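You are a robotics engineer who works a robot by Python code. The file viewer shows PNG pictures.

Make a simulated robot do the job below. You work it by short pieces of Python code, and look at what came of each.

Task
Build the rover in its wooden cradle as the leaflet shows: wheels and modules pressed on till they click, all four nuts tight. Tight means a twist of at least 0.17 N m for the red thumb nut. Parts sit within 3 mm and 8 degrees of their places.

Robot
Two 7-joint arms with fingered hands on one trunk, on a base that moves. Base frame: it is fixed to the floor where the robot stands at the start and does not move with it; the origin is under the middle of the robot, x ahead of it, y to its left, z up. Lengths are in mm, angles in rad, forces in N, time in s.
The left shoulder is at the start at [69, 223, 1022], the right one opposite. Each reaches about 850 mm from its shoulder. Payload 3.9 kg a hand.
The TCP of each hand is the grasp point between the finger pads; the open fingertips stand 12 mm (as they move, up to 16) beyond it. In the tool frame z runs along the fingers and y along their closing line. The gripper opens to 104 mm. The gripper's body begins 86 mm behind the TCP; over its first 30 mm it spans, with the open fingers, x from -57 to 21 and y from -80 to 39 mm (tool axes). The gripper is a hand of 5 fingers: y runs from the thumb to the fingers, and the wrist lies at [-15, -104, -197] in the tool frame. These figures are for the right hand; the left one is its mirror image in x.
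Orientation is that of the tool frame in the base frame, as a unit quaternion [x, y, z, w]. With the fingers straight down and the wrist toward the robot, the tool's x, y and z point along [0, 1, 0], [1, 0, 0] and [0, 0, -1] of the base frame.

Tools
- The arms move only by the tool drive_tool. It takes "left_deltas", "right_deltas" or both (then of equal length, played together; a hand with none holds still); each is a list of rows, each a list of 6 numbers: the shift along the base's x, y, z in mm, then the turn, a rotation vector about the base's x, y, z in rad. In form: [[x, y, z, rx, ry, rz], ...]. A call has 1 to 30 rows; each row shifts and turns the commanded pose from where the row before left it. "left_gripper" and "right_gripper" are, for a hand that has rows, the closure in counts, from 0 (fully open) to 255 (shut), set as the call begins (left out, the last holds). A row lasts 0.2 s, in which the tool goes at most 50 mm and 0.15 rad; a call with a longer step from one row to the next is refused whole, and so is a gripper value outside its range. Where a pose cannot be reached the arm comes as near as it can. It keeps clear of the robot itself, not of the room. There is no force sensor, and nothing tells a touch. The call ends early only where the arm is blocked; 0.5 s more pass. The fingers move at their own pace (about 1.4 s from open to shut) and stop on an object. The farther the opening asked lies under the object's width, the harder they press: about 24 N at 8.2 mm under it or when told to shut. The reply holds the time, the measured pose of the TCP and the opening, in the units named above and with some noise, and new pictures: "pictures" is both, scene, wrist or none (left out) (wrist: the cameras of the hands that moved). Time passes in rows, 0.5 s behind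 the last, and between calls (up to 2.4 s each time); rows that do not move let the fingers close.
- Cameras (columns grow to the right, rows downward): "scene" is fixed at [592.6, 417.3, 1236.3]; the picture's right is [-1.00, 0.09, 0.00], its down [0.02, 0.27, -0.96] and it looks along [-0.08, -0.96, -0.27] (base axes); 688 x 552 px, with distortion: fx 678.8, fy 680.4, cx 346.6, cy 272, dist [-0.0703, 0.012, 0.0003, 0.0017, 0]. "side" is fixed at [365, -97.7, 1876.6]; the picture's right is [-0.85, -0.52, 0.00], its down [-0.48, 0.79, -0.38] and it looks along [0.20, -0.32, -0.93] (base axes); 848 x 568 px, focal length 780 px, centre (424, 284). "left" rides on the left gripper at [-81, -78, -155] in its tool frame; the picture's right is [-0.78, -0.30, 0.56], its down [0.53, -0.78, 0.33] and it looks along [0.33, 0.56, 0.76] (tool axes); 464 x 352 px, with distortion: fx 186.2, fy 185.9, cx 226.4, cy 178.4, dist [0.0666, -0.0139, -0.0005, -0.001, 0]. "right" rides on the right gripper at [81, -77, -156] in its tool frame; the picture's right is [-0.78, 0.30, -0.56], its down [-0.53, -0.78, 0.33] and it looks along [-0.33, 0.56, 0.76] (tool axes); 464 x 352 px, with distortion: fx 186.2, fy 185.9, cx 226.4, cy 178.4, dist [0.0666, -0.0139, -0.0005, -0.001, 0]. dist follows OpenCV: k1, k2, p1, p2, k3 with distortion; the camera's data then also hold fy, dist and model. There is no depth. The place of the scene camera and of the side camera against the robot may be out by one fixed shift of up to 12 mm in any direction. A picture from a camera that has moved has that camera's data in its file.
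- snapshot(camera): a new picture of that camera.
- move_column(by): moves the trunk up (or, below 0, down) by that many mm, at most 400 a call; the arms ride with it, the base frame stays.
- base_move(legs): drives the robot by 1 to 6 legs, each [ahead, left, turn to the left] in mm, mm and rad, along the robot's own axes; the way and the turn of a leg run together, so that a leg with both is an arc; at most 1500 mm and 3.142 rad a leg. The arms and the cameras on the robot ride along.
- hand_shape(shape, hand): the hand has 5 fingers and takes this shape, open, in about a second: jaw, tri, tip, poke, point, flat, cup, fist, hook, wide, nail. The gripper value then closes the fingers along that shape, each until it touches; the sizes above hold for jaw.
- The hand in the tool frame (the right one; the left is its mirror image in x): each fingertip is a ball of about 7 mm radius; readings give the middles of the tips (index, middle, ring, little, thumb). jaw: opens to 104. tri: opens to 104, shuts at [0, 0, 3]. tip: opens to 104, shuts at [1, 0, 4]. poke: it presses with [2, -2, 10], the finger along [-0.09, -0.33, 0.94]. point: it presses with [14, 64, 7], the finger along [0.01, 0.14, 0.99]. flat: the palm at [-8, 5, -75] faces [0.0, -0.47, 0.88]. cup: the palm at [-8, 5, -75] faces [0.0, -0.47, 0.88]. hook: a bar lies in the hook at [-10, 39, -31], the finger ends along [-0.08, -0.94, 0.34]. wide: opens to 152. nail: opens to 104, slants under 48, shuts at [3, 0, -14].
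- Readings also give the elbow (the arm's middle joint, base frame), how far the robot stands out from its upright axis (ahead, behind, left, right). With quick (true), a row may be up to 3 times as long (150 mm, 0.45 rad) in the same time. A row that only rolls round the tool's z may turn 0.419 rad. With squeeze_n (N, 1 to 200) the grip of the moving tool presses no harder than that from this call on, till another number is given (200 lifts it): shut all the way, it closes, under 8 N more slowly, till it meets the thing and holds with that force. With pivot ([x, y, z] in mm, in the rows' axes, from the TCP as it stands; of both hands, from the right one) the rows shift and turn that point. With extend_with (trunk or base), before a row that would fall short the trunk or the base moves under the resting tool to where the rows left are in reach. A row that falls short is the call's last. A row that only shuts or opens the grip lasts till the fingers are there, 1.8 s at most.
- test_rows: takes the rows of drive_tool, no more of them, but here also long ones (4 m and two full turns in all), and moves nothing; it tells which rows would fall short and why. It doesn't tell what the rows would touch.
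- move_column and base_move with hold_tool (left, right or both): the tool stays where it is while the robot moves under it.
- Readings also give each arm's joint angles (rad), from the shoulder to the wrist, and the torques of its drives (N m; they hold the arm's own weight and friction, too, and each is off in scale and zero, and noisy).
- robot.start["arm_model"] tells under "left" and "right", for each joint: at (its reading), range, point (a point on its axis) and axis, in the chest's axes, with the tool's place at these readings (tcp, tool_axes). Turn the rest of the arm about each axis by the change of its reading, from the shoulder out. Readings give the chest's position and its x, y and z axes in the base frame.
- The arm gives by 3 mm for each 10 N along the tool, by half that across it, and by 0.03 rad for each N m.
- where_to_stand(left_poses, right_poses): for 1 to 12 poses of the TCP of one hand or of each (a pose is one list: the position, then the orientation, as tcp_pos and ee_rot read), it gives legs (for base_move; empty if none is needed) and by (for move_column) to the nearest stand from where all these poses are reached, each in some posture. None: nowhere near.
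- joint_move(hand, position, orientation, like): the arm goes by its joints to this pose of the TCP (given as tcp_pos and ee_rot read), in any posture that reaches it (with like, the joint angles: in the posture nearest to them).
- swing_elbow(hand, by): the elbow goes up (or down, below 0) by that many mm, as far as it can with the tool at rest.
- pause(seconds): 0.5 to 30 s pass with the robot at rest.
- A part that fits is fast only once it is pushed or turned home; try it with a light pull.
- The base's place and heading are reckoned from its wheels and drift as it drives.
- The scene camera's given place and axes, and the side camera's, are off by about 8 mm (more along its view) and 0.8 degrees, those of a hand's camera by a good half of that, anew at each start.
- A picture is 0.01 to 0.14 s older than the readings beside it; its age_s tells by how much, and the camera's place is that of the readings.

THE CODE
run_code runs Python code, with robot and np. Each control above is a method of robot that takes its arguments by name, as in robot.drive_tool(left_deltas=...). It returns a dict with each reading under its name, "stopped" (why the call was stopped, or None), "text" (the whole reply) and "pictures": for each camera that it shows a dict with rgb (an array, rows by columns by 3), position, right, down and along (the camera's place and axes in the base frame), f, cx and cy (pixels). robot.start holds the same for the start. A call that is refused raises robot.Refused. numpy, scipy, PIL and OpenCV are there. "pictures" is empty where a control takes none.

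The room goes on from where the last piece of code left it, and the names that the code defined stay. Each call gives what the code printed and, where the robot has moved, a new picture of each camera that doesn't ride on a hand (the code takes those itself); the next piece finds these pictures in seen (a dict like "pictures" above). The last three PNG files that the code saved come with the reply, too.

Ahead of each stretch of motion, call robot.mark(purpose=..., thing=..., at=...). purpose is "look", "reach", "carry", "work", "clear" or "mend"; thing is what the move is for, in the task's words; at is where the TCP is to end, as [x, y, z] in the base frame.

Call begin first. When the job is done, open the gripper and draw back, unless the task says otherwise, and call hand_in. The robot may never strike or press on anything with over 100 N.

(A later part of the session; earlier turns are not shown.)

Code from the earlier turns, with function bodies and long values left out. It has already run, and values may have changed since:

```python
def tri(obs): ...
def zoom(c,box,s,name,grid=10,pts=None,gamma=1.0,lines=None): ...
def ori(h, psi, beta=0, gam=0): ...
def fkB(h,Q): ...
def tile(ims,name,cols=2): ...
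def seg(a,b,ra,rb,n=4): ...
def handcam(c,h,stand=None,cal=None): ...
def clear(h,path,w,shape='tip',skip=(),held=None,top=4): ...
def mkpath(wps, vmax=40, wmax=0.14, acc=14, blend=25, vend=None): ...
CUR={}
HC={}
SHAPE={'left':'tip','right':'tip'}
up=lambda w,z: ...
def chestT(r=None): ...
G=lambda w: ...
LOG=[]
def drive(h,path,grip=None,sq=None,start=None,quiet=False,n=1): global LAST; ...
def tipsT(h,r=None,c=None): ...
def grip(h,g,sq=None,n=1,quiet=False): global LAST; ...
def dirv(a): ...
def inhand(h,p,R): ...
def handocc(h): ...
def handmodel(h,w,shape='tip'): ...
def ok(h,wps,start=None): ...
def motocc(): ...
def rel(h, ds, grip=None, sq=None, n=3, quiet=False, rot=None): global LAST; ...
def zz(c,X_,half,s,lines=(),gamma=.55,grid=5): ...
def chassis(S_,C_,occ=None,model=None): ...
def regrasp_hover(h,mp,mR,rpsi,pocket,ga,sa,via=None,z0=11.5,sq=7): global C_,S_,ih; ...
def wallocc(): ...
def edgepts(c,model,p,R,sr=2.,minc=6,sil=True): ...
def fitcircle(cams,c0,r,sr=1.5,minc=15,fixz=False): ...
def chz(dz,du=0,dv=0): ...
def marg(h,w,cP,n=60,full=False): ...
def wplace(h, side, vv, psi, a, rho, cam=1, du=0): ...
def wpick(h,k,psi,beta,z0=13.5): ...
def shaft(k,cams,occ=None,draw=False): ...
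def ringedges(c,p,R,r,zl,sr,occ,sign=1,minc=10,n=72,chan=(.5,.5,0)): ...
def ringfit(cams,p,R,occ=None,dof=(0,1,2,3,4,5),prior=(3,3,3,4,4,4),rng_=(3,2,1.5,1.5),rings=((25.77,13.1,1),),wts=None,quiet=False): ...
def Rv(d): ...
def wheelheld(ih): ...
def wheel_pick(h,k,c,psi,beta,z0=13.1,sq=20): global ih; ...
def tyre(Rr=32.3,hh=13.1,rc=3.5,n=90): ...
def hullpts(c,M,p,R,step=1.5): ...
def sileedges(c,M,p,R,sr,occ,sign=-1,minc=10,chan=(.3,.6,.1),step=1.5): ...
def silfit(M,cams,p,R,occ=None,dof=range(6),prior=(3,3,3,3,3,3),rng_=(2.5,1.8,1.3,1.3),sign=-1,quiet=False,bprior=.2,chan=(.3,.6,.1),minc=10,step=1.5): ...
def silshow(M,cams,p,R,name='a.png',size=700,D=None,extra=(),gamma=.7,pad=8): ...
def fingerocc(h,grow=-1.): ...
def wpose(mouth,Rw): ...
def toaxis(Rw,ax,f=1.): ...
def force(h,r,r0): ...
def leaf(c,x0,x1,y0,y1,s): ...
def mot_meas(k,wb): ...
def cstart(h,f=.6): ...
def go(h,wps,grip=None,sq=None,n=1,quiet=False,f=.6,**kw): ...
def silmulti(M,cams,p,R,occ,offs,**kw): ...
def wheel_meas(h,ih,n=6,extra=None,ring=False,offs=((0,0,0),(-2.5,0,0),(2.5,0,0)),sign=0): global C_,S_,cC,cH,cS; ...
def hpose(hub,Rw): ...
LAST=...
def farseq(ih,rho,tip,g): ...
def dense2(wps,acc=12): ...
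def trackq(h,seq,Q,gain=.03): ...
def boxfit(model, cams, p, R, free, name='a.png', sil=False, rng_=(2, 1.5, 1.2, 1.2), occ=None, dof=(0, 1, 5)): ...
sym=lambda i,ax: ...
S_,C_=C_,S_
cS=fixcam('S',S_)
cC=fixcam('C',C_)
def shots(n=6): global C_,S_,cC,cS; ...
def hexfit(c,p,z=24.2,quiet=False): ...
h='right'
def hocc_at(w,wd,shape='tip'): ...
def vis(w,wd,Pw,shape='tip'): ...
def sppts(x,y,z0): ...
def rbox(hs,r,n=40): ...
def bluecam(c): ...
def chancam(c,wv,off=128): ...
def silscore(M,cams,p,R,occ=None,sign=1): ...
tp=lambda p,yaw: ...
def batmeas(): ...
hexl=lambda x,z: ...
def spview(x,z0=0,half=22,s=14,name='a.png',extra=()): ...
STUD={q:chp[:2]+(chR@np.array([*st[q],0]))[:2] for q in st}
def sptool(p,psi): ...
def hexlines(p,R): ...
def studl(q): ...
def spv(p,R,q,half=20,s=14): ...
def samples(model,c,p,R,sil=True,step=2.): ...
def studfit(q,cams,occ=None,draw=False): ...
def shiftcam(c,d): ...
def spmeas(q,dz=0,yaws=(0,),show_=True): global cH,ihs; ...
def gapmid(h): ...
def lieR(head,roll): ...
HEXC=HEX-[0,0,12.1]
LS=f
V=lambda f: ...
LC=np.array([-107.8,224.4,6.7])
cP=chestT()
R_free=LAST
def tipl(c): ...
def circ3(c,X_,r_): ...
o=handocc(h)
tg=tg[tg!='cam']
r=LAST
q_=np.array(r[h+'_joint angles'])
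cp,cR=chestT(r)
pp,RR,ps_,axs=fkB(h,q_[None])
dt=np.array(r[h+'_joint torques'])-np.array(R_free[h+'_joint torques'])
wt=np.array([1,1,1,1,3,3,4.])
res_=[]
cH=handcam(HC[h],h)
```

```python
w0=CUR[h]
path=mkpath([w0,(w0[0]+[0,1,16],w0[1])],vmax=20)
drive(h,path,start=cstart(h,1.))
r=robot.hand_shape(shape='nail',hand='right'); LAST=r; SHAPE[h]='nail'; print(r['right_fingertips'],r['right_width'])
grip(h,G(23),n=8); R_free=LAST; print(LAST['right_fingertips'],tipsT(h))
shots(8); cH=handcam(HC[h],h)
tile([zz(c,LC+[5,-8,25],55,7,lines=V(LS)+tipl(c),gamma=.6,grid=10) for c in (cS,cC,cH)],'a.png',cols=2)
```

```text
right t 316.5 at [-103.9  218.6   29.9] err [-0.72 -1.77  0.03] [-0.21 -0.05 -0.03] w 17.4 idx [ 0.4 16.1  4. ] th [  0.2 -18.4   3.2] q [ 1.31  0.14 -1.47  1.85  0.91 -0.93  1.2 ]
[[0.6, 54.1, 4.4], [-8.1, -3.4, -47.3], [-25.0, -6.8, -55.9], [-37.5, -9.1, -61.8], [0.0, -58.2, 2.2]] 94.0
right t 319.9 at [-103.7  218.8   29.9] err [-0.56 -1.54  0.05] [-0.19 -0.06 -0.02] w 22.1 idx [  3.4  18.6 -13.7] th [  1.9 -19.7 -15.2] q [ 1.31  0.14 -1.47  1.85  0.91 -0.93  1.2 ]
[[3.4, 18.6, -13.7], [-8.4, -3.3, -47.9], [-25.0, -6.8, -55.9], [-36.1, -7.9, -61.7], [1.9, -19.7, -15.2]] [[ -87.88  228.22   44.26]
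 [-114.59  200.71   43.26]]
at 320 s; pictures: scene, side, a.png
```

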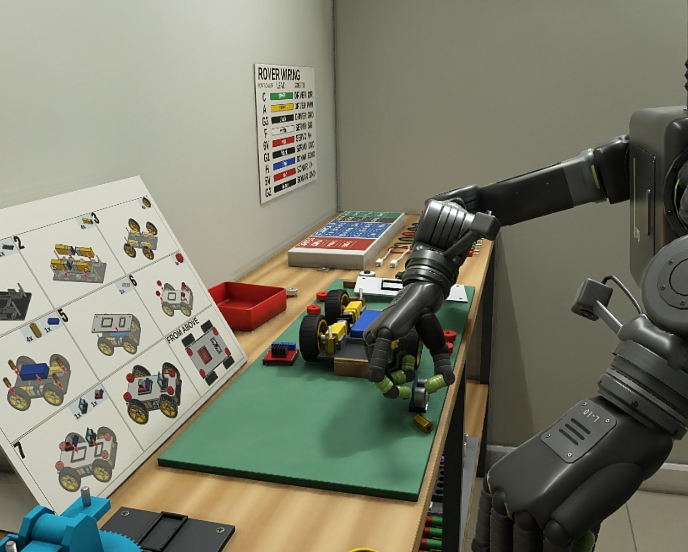

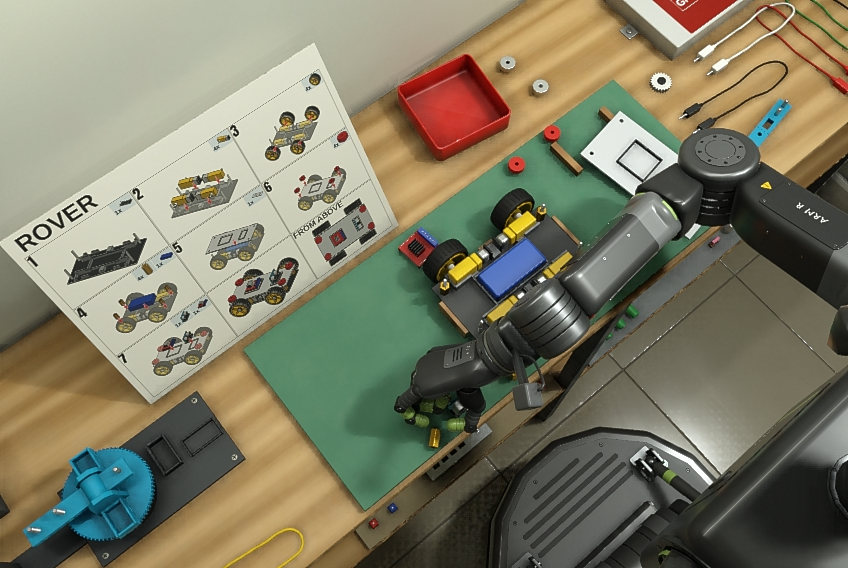

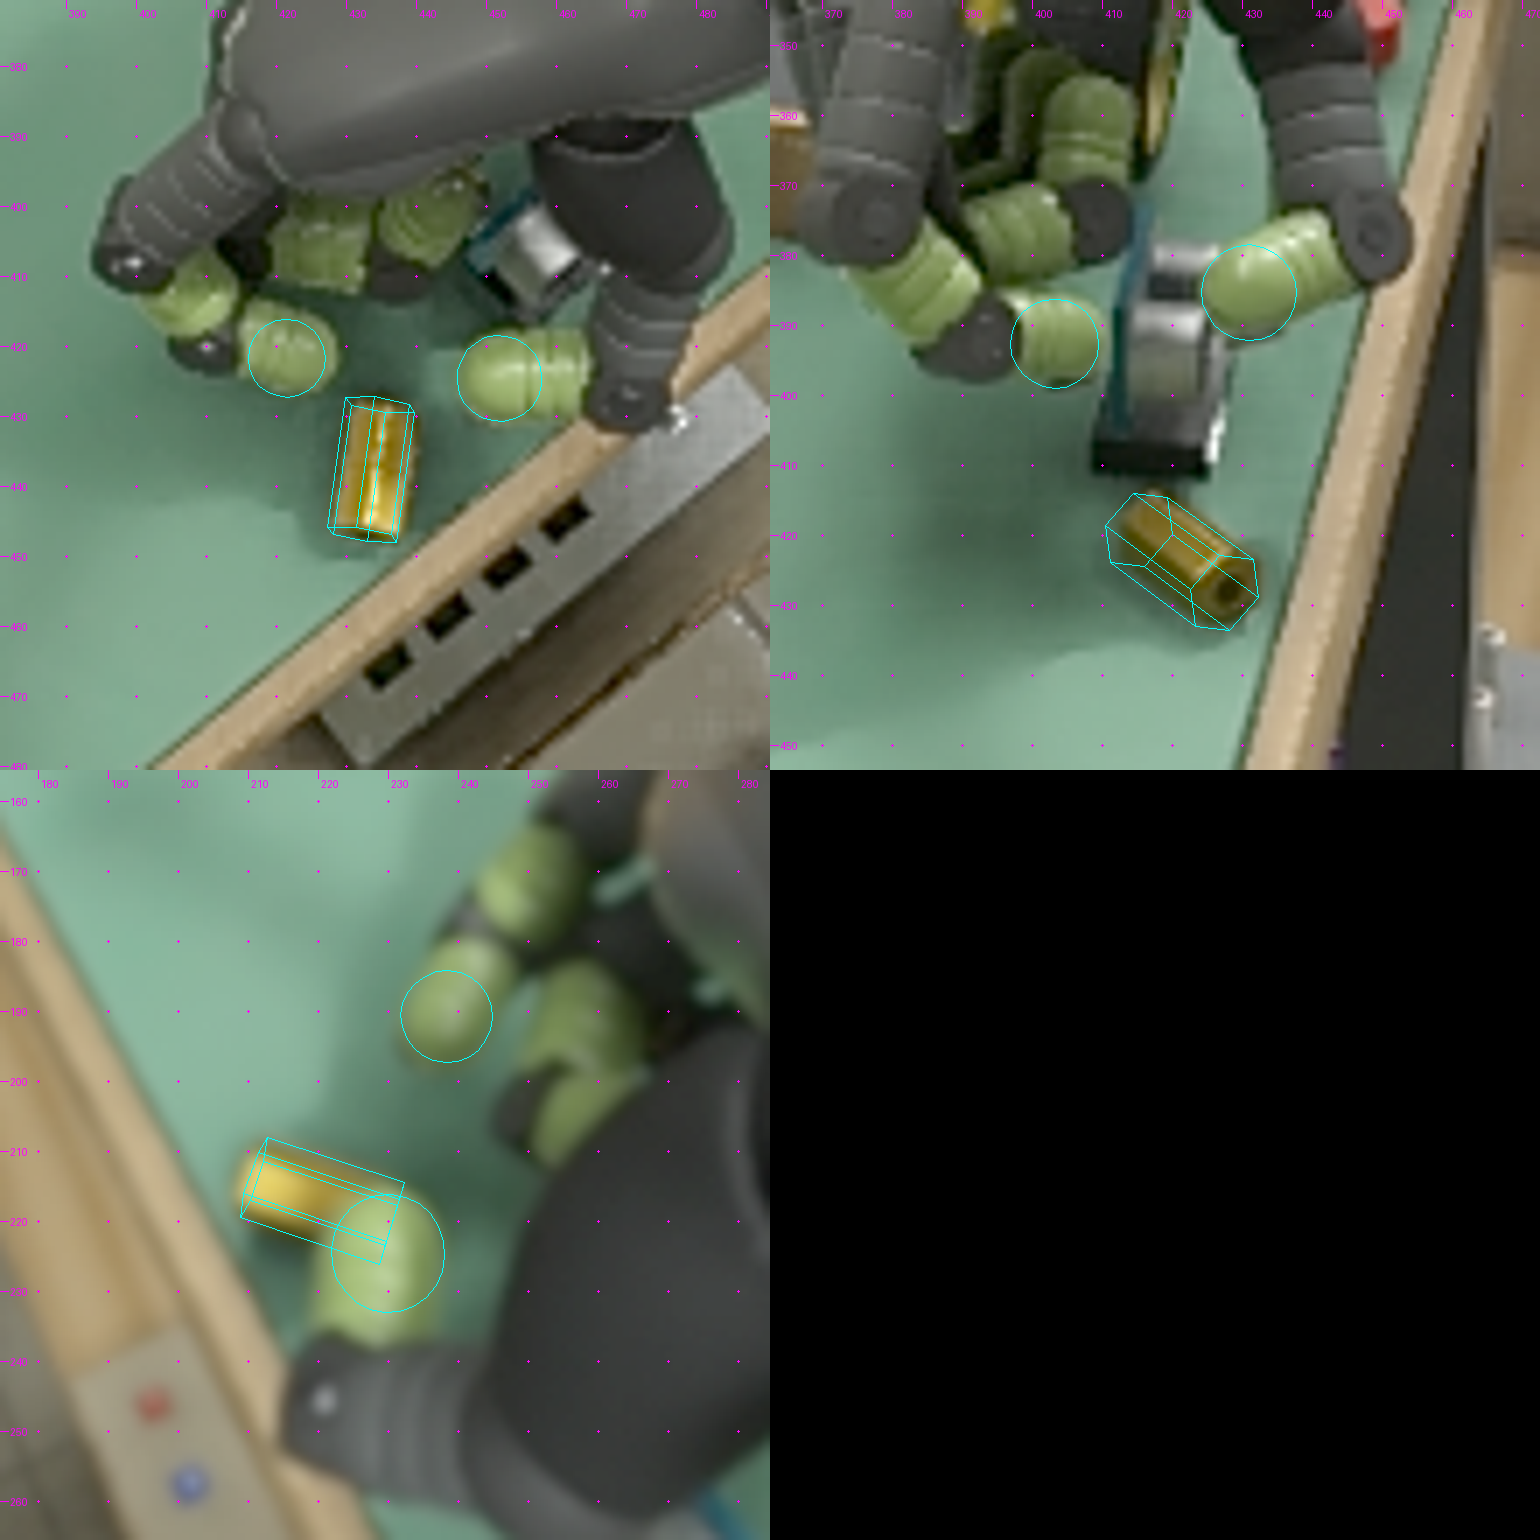

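```python
def tl(s,c):
    X,e=tri([(cS,np.array(s,float)),(cC,np.array(c,float))]); return (CUR[h][1].T@(X-CUR[h][0])).round(1),e
for nme,s,c in (('itip',(422,421.5),(403.3,392.7)),('dip',(410,418.5),(391,391)),('pip',(400,405),(376,374)),('ttip',(452,424.5),(431,385.3)),('tip',(471,425),(446.5,376)),('mdip',(438,407),(409,375)),('mpip',(412,403),(386,372))): print(nme,tl(s,c))
_hm0=handmodel if '_hm0' not in globals() else _hm0
def handmodel(h,w,shape='tip'):
    if shape!='nail': return _hm0(h,w,shape)
    S,t=_hm0(h,w,'tip'); k=~np.isin(t,['tip','fin']); y=w/2+7; L=[]; tg=[]
    def add(a,t_): L.extend(a); tg.extend([t_]*len(a))
    add(seg((3.4,y,-13.7),(4,y+17,-15.5),7,8,4),'tip'); add(seg((4,y+17,-15.5),(7,y*.7+38,-38),8.3,9,4),'fin'); add(seg((7,y*.7+38,-38),(11,24,-86),9.5,11,4),'fin')
    add(seg((2,-y,-15.2),(2,-y-25,-22),7.6,9.3,4),'tip'); add(seg((2,-y-25,-22),(2,-.5*y-34,-55),9.8,11,4),'fin'); add(seg((2,-.5*y-34,-55),(3,-34,-88),13,17,3),'fin')
    return np.vstack([L,S[k]]),np.r_[tg,t[k]]
LS=silfit(HEXC,[chancam(c,(1.2,-1.2,0)) for c in (cS,cC)],*LS,sign=1,prior=(3,3,1,1,1,3),minc=8); LC=LS[0]; ax=LS[1][:,2]*[1,1,0]; hd=np.degrees(np.arctan2(ax[1],ax[0])); print(hd)
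def nailw(ball,R): return np.array(ball,float)-R@[2.7,-.2,-14.4],R
for be in (-30,-25,-20):
    wg=nailw([*(LC-3.5*ax)[:2],8.3],ori(h,hd-90,be,-1.5)); print(be,clear(h,[wg],23,'nail',skip=('sp3',),top=4),clear(h,[wg],10,'nail',skip=('sp3',),top=4))
o=handocc(h); o=o[np.linalg.norm(o[:,:3]-CUR[h][0],axis=1)<85]
tile([zz(c,LC+[5,-8,35],55,7,lines=[circ3(c,x[:3],x[3]) for x in o],gamma=.6,grid=10) for c in (cS,cC)],'a.png',cols=2)
```

```text
itip (array([  2.8,  18. , -13.5]), [[-0.0, -0.0], [0.1, 0.0]])
dip (array([  4.7,  33.6, -18. ]), [[-0.1, -0.1], [0.2, 0.0]])
pip (array([  4.8,  47.7, -39.3]), [[0.2, 0.2], [-0.4, -0.1]])
ttip (array([  1.8, -19.9, -15.2]), [[0.0, 0.0], [-0.0, -0.0]])
tip (array([  3.2, -42.9, -21.6]), [[-0.2, -0.3], [0.4, 0.1]])
mdip (array([ -7.7,   0.2, -32.1]), [[0.4, 0.5], [-0.7, -0.1]])
mpip (array([ -0.3,  32.8, -39.9]), [[0.6, 0.6], [-1.0, -0.2]])
sil [-108.59  223.8     6.89] shift [-0.79 -0.57  0.05] axis [-0.67  0.74 -0.  ] n [40, 32] med 0.36 bias [-0.19 -0.09]
132.19051884840624
-30 [(0.6, 'mat', 'tip', 0), (4.5, 'sonb', 'curl', 0), (5.0, 'son', 'curl', 0), (8.6, 'table', 'tip', 0)] [(0.8, 'mat', 'tip', 0), (4.5, 'sonb', 'curl', 0), (5.0, 'son', 'curl', 0), (8.8, 'table', 'tip', 0)]
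-25 [(0.5, 'mat', 'tip', 0), (4.5, 'sonb', 'curl', 0), (5.0, 'son', 'curl', 0), (8.5, 'table', 'tip', 0)] [(0.7, 'mat', 'tip', 0), (4.5, 'sonb', 'curl', 0), (5.0, 'son', 'curl', 0), (8.7, 'table', 'tip', 0)]
-20 [(0.4, 'mat', 'tip', 0), (4.6, 'sonb', 'curl', 0), (5.0, 'son', 'curl', 0), (8.4, 'table', 'tip', 0)] [(0.6, 'mat', 'tip', 0), (4.6, 'sonb', 'curl', 0), (5.0, 'son', 'curl', 0), (8.6, 'table', 'tip', 0)]
at 320 s; pictures: a.png
```

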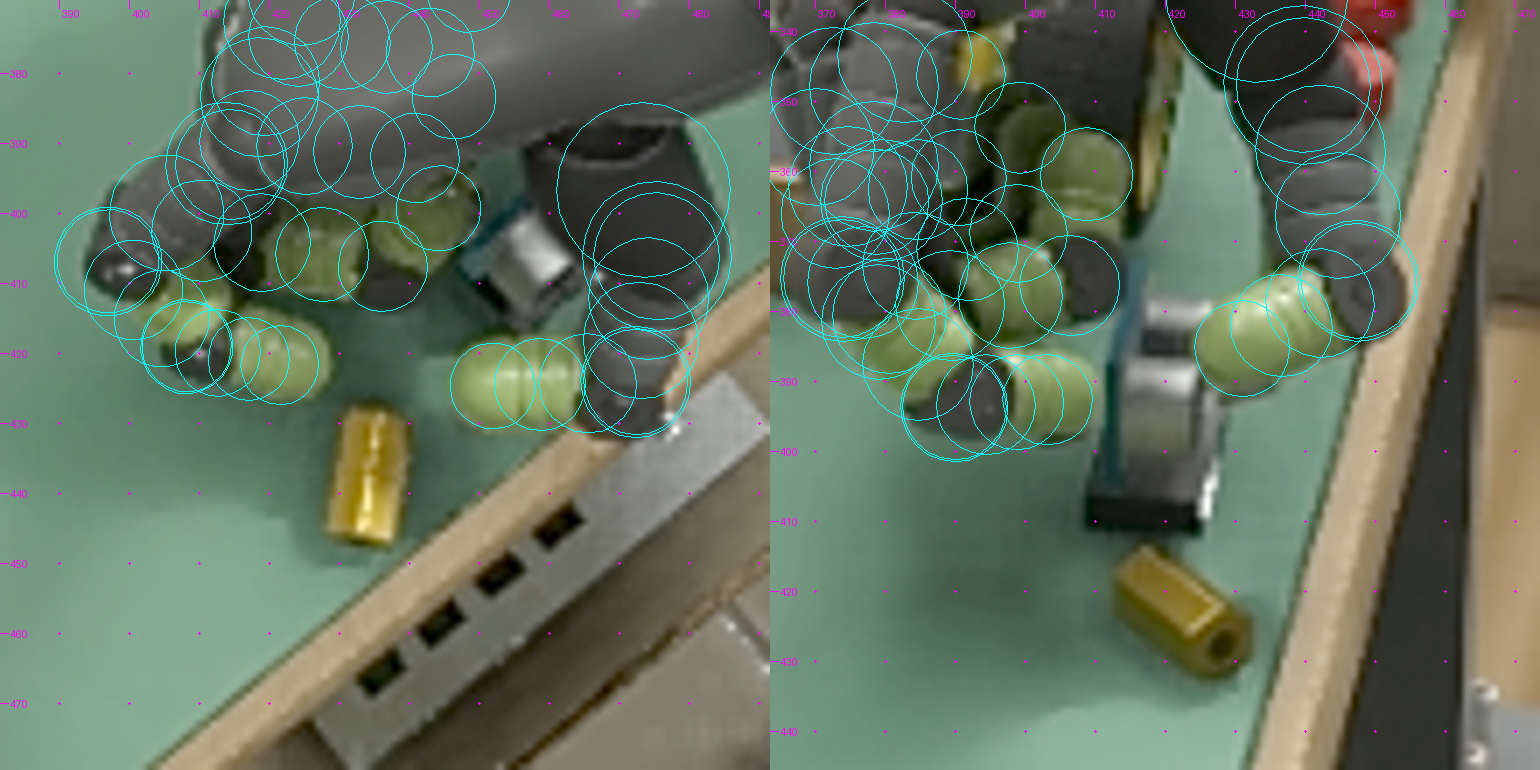

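```python
for psi in (120,135,150):
    s=''
    for be in (55,60,65):
        R=ori(h,psi,be)
        zmin=next((z for z in range(42,95) if clear(h,[nailw([*STUD['B'],z],R)],18,'nail',skip=('studB',),top=1)[0][0]>0.5),99)
        w=nailw([*STUD['B'],83],R)
        s+='| %3d z%d v%s m%s '%(be,zmin,vis(w,12,sppts(*STUD['B'],66),'nail'),marg(h,w,cP,n=40))
    print(psi,s)
PP=LC-3.5*ax+.4*dirv(42); wg=nailw([*PP[:2],9.3],ori(h,40.2,-30,0)); w0=CUR[h]
path=mkpath([w0,up(wg,22),up(wg,5)],vmax=14,acc=8,blend=5)+[up(wg,2.2),wg]
c_=clear(h,path,23,'nail',skip=('mat','table')); o_=ok(h,path); print(len(path),c_,o_)
if o_ and c_[0][0]>2.5:
    drive(h,path,start=cstart(h),n=6); print(tipsT(h),gapmid(h),PP,force(h,LAST,R_free))
    shots(8); cH=handcam(HC[h],h)
    tile([zz(c,LC+[0,0,3],28,10,lines=L,gamma=.7) for L in (1,0) for c in (cS,cC,cH) for L in [V(LS)+tipl(c) if L else []]],'a.png',cols=3)
```

```text
120 |  55 z55 v[0, 57] m0.37 |  60 z55 v[23, 57] m0.34 |  65 z55 v[30, 57] m0.32 
135 |  55 z53 v[30, 84] m0.5 |  60 z62 v[38, 84] m0.47 |  65 z78 v[42, 84] m0.46 
150 |  55 z62 v[46, 92] m0.67 |  60 z75 v[50, 92] m0.65 |  65 z91 v[61, 92] m0.63 
6 [(2.3, 'sp3', 'curl', 5), (2.9, 'sonb', 'curl', 4), (3.4, 'son', 'curl', 4), (28.1, 'Wnl', 'palm', 5)] True
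at 320 s; pictures: scene, side
```

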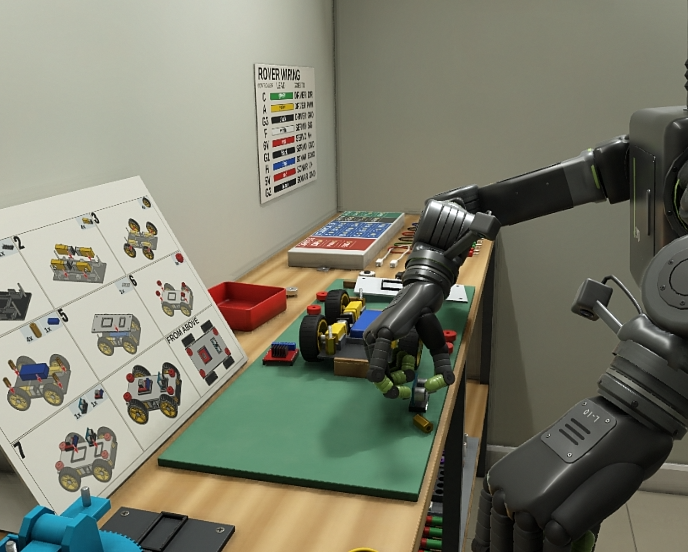

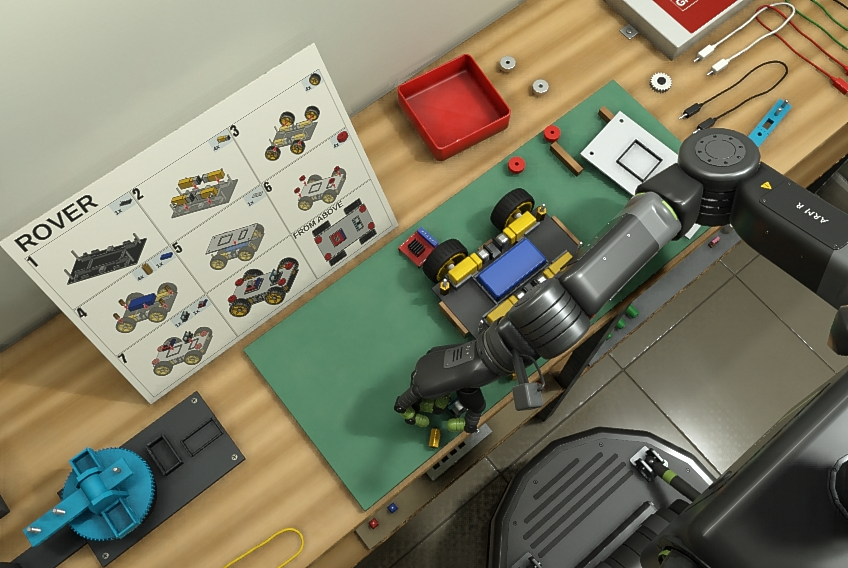

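```python
PP=LC-3.*ax+.4*dirv(42); wg=nailw([*PP[:2],9.3],ori(h,40.8,-30,0))
path=mkpath([w0,up(wg,22),up(wg,5)],vmax=14,acc=8,blend=5)+[up(wg,2.2),wg]
print(clear(h,path,23,'nail',skip=('mat','table')))
drive(h,path,start=cstart(h),n=6); print(tipsT(h),gapmid(h),PP,force(h,LAST,R_free))
shots(8); cH=handcam(HC[h],h)
tile([zz(c,LC+[0,0,3],28,10,lines=L,gamma=.7) for L in (1,0) for c in (cS,cC,cH) for L in [V(LS)+tipl(c) if L else []]],'a.png',cols=3)
```

```text
[(1.8, 'sp3', 'curl', 5), (3.3, 'sonb', 'curl', 4), (3.8, 'son', 'curl', 4), (28.5, 'Wnl', 'palm', 5)]
right t 321.4 at [-108.7  225.2   -2.8] err [ 0.57 -0.44  1.7 ] [ 0.28 -0.13 -0.1 ] w 22.7 idx [  1.9  18.8 -13.8] th [  1.9 -19.7 -15.2] q [ 1.26  0.11 -1.52  1.81  0.84 -0.92  1.25]
[[ -91.08  233.42   10.16]
 [-119.82  207.78   11.18]] [-105.19  220.83   10.66] [-106.28  221.84    6.89] (array([-0.2,  1.2, -2.7]), array([-0.3 ,  0.07,  0.19,  0.12, -0.04,  0.01, -0.05]))
at 321 s; pictures: scene, side, a.png
```

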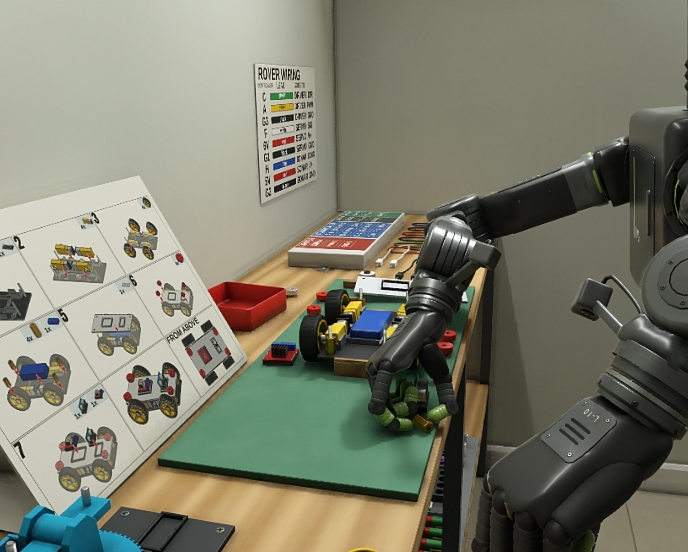

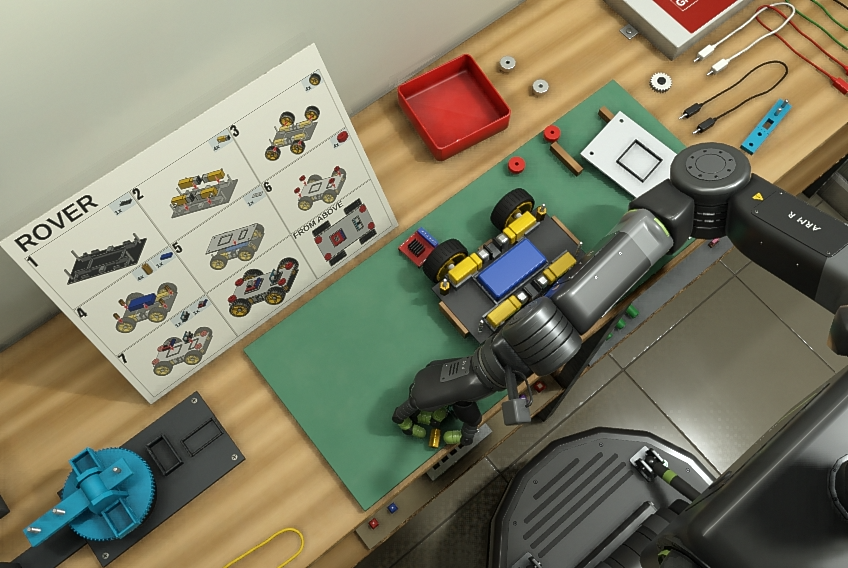

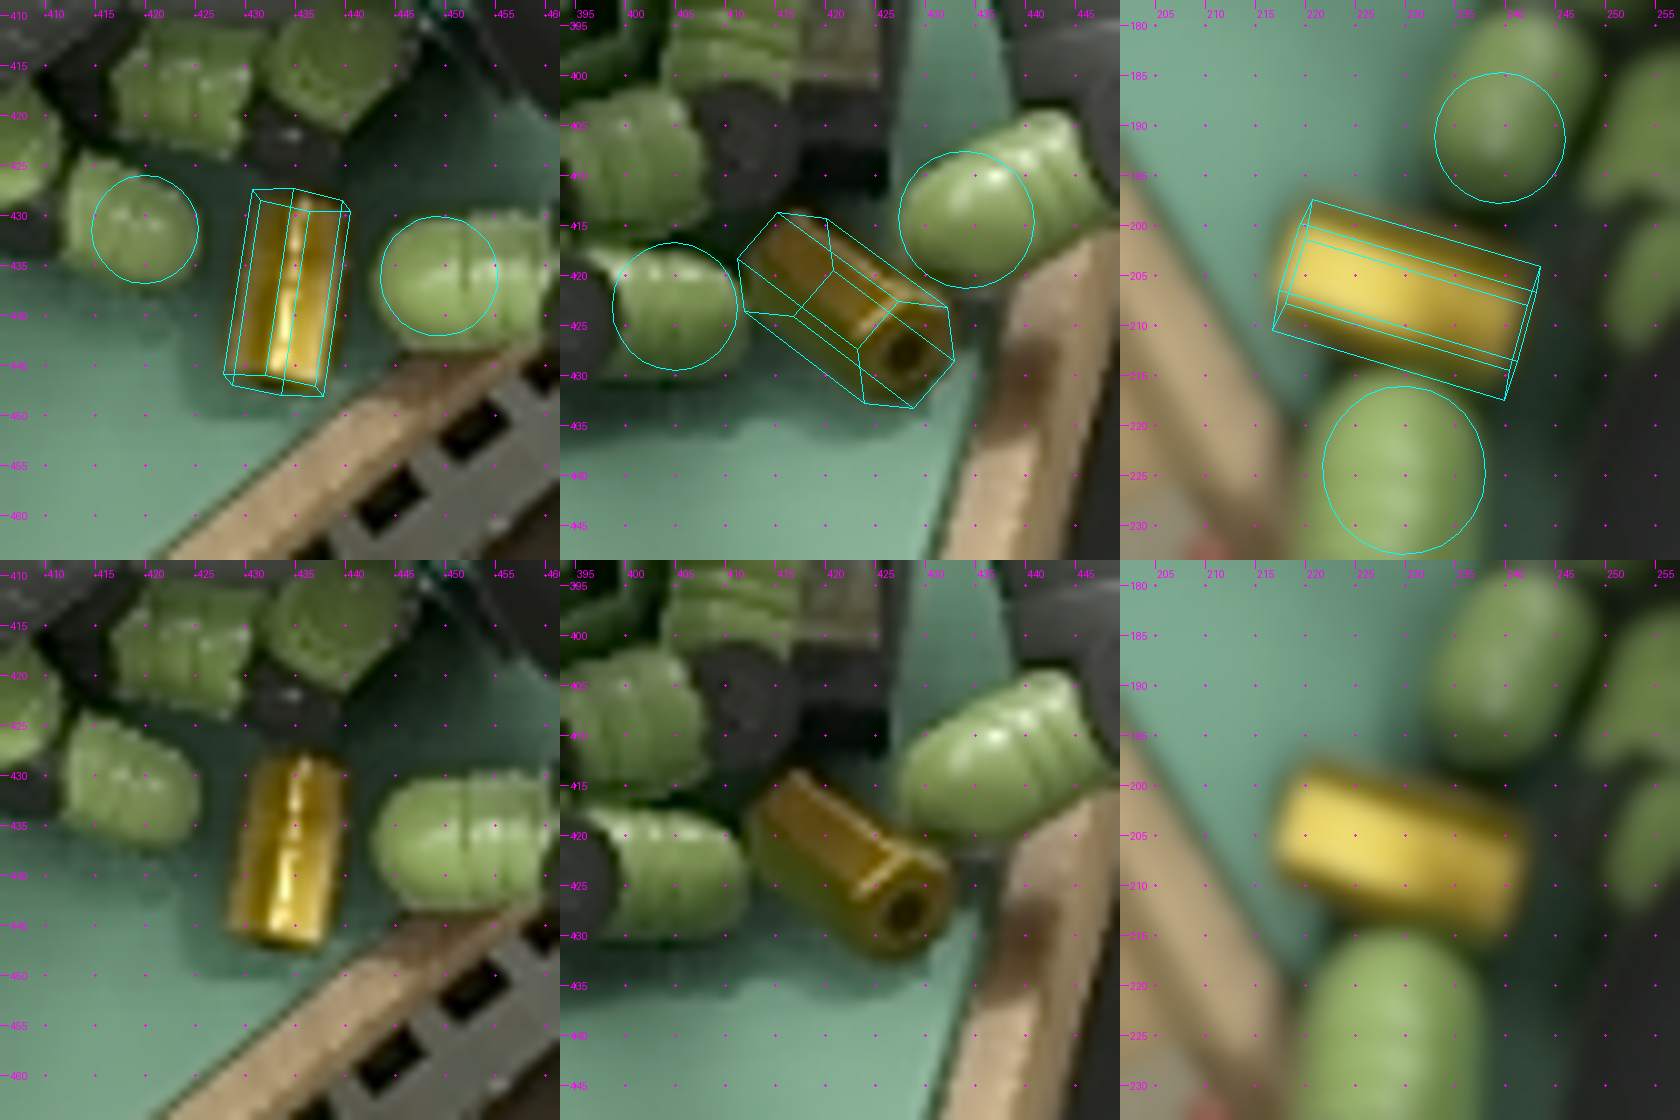

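```python
rel(h,[(0,0,-.7),(0,0,0),(0,0,0),(0,0,0),(0,0,0)],grip=255,sq=5,n=6); print(tipsT(h),force(h,LAST,R_free))
shots(8); cH=handcam(HC[h],h)
tile([zz(c,LC+[0,0,3],24,11.5,lines=L,gamma=.7) for L in (1,0) for c in (cS,cC,cH) for L in [V(LS)+tipl(c) if L else []]],'a.png',cols=3)
```

```text
right t 323.4 at [-108.5  225.5   -4. ] err [ 0.81 -0.15  1.19] [ 0.25 -0.15 -0.08] w 8.4 idx [  3.   10.2 -14. ] th [  2.5 -13.3 -15. ] q [ 1.26  0.11 -1.52  1.81  0.84 -0.92  1.25]
[[ -97.93  228.76    9.64]
 [-115.13  212.72   10.14]] (array([-0.1,  0.7, -3.1]), array([-0.  , -0.27,  0.12,  0.06, -0.04, -0.09, -0.01]))
at 323 s; pictures: scene, side, a.png
```

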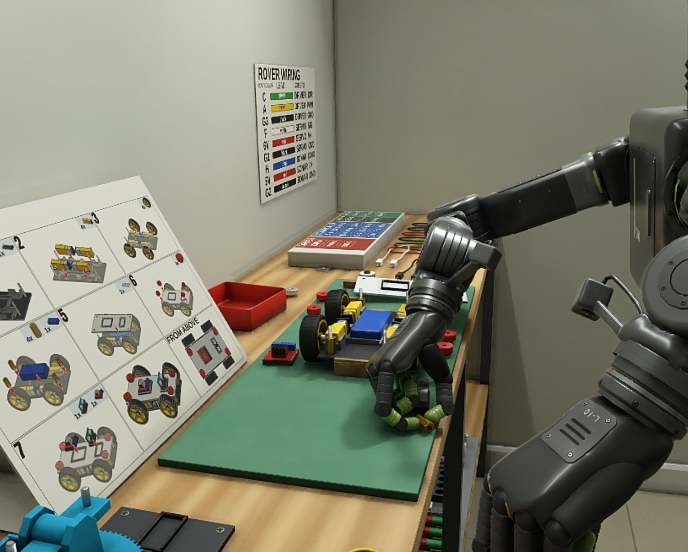

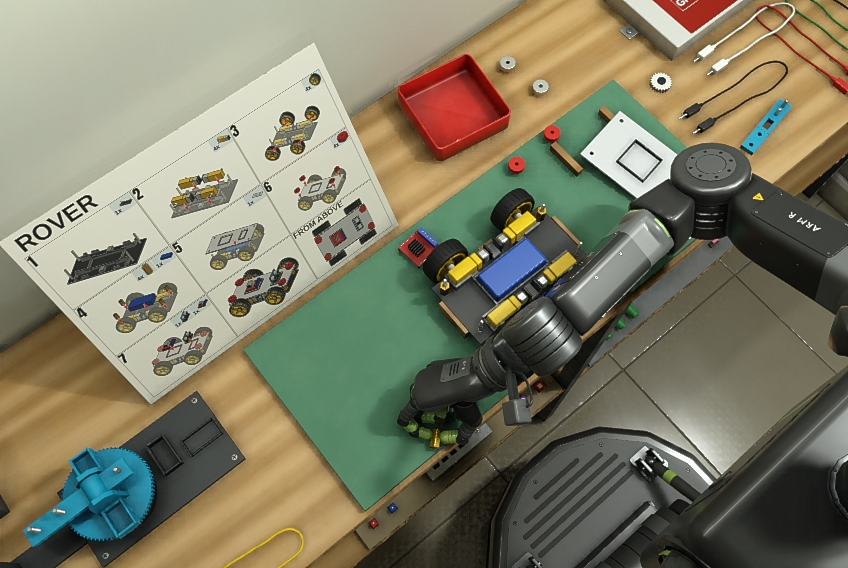

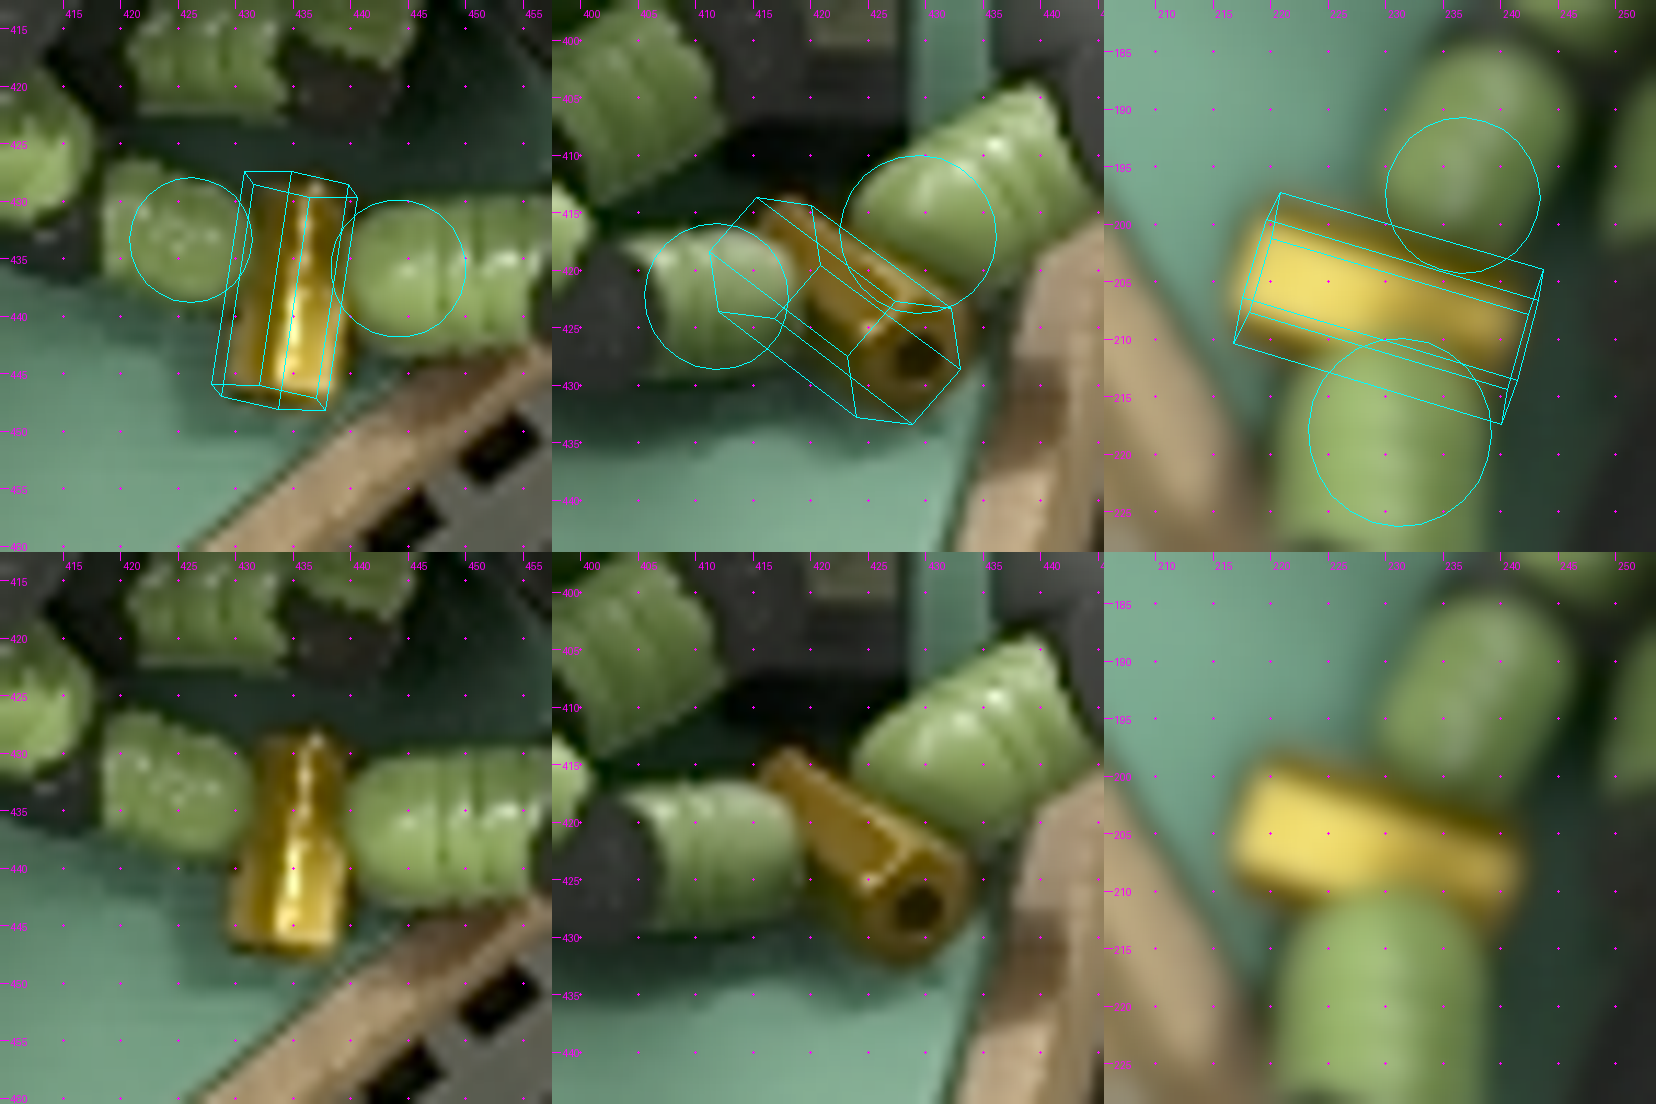

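```python
ihl=inhand(h,LC+[-.7,-.7,0],LS[1])
rel(h,[(0,0,4),(3,3,5),(8,6,5)],n=8); print(tipsT(h))
shots(8); cH=handcam(HC[h],h); pl=(CUR[h][0]+CUR[h][1]@ihl[0],CUR[h][1]@ihl[1])
tile([zz(c,pl[0]+[0,0,-3],26,10.5,lines=L,gamma=.7) for L in (1,0) for c in (cS,cC,cH) for L in [V(pl)+tipl(c) if L else []]],'a.png',cols=3)
```

```text
right t 324.3 at [-99.2 235.    7.7] err [-0.86  0.37 -1.13] [ 0.2  -0.07  0.01] w 8.3 idx [  3.   10.2 -14. ] th [  1.8 -12.5 -16.2] q [ 1.29  0.08 -1.5   1.76  0.89 -0.93  1.22]
[[ -88.58  238.3    21.3 ]
 [-104.36  221.84   22.53]]
at 324 s; pictures: scene, side, a.png
```

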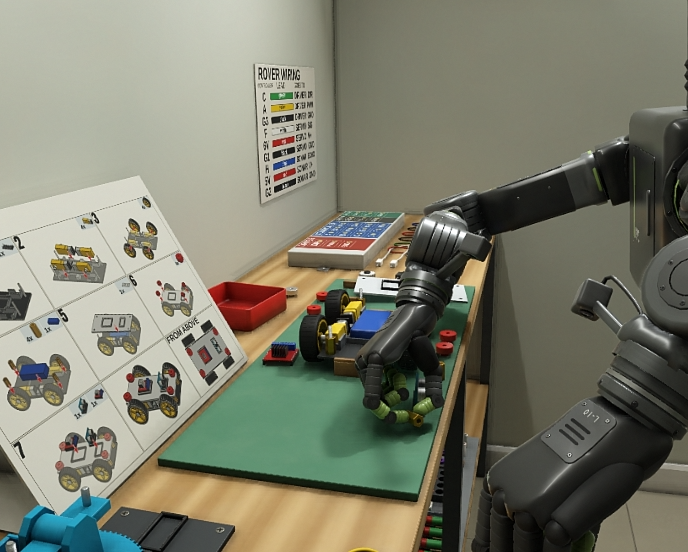

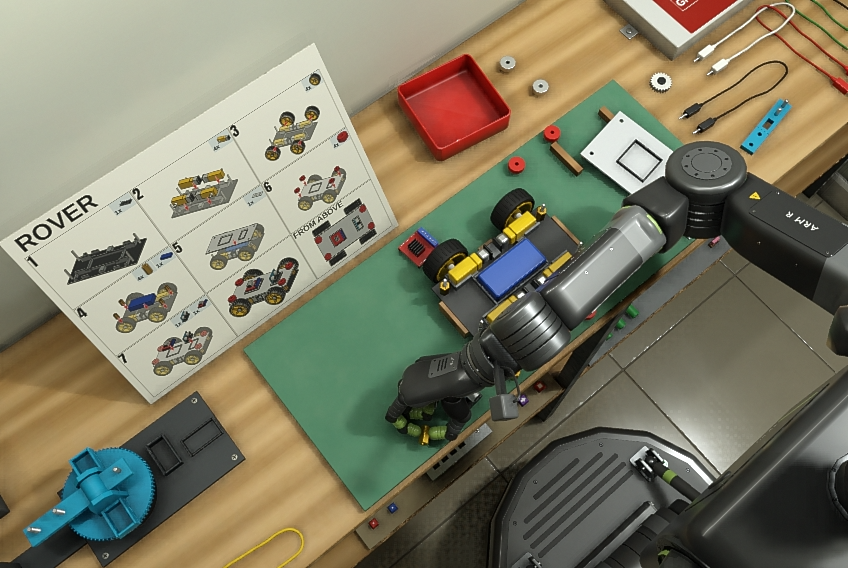

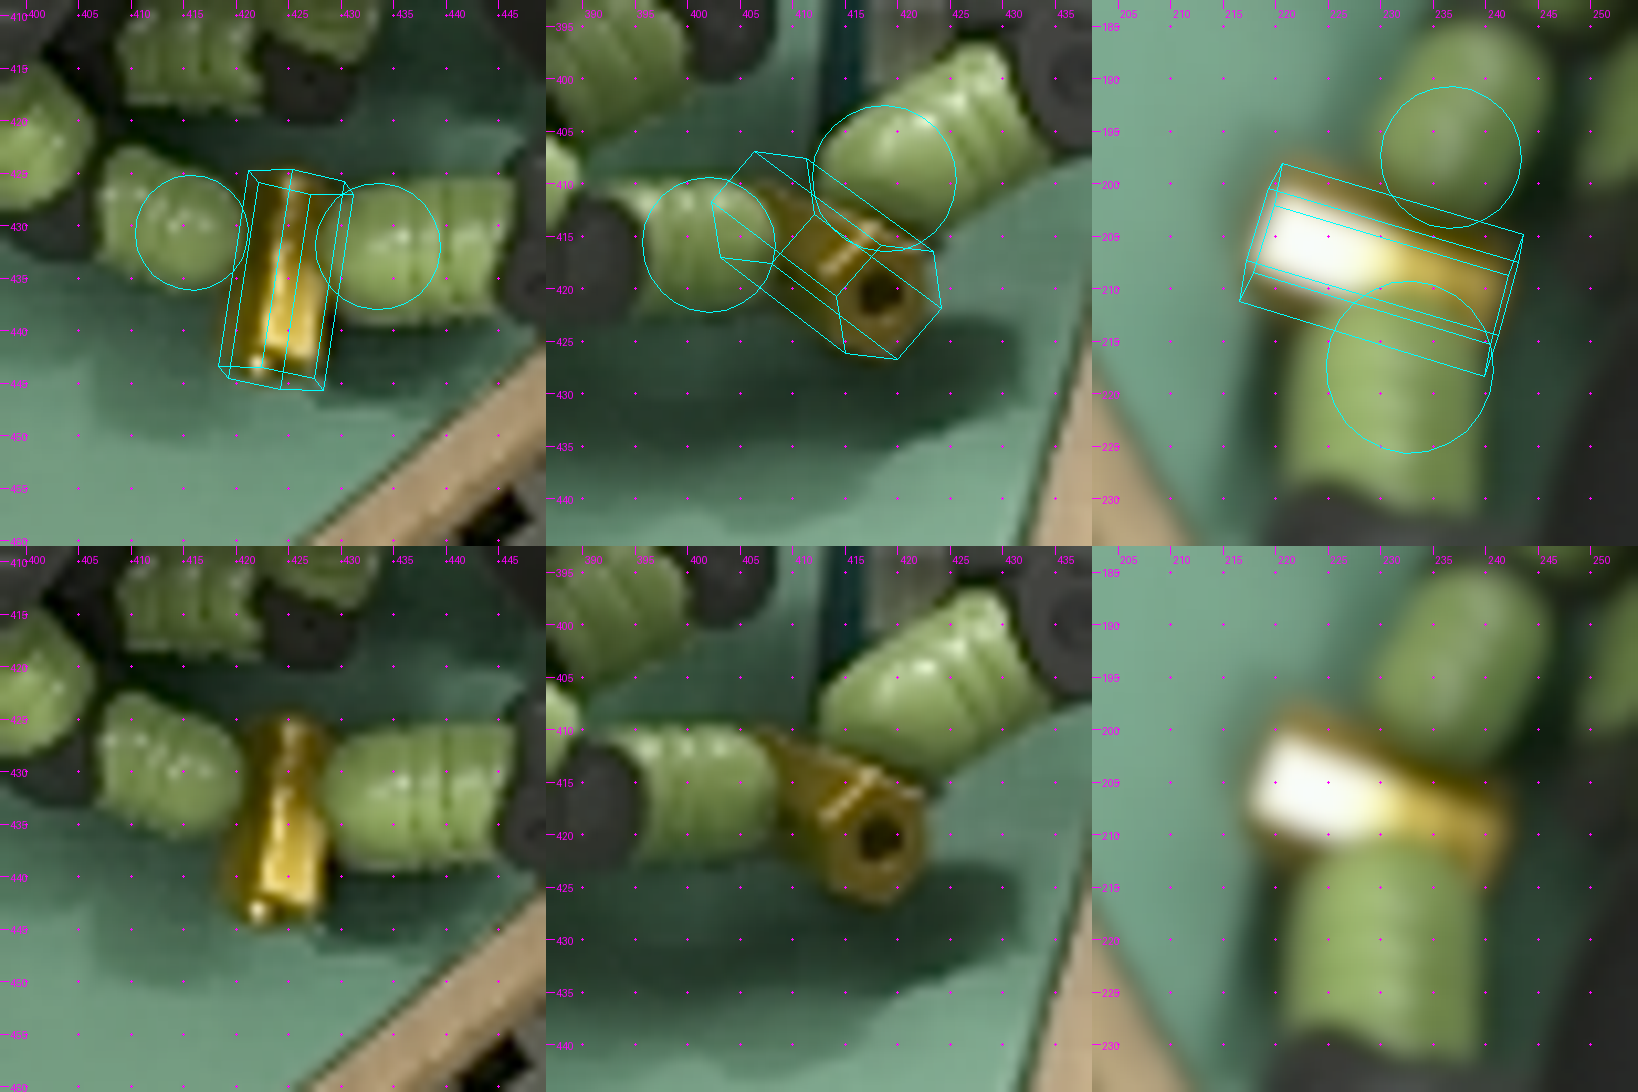

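```python
cy=[chancam(c,(1.3,-1.3,0)) for c in (cS,cC,shiftcam(cH,(0,0,0)))]
o=fingerocc(h,-.5)
f2=silfit(HEXC,cy[:2],*pl,occ=o,sign=1,prior=(2,2,2,8,8,8),minc=8)
f3=silfit(HEXC,cy,*pl,occ=o,sign=1,prior=(2,2,2,8,8,8),minc=8)
tile([zz(c,pl[0],18,15,lines=V(f),gamma=.7) for f in (f2,f3) for c in (cS,cC,cH)],'a.png',cols=3)
```

```text
sil [-98.19 233.27  18.02] shift [ 1.75  0.65 -0.55] axis [-0.76  0.65  0.08] n [20, 23] med 0.28 bias [-0.27 -0.02]
sil [-99.58 232.97  19.  ] shift [0.35 0.35 0.43] axis [-0.63  0.77 -0.02] n [19, 19, 26] med 0.27 bias [-0.31 -0.18  0.03]
at 324 s; pictures: a.png
```

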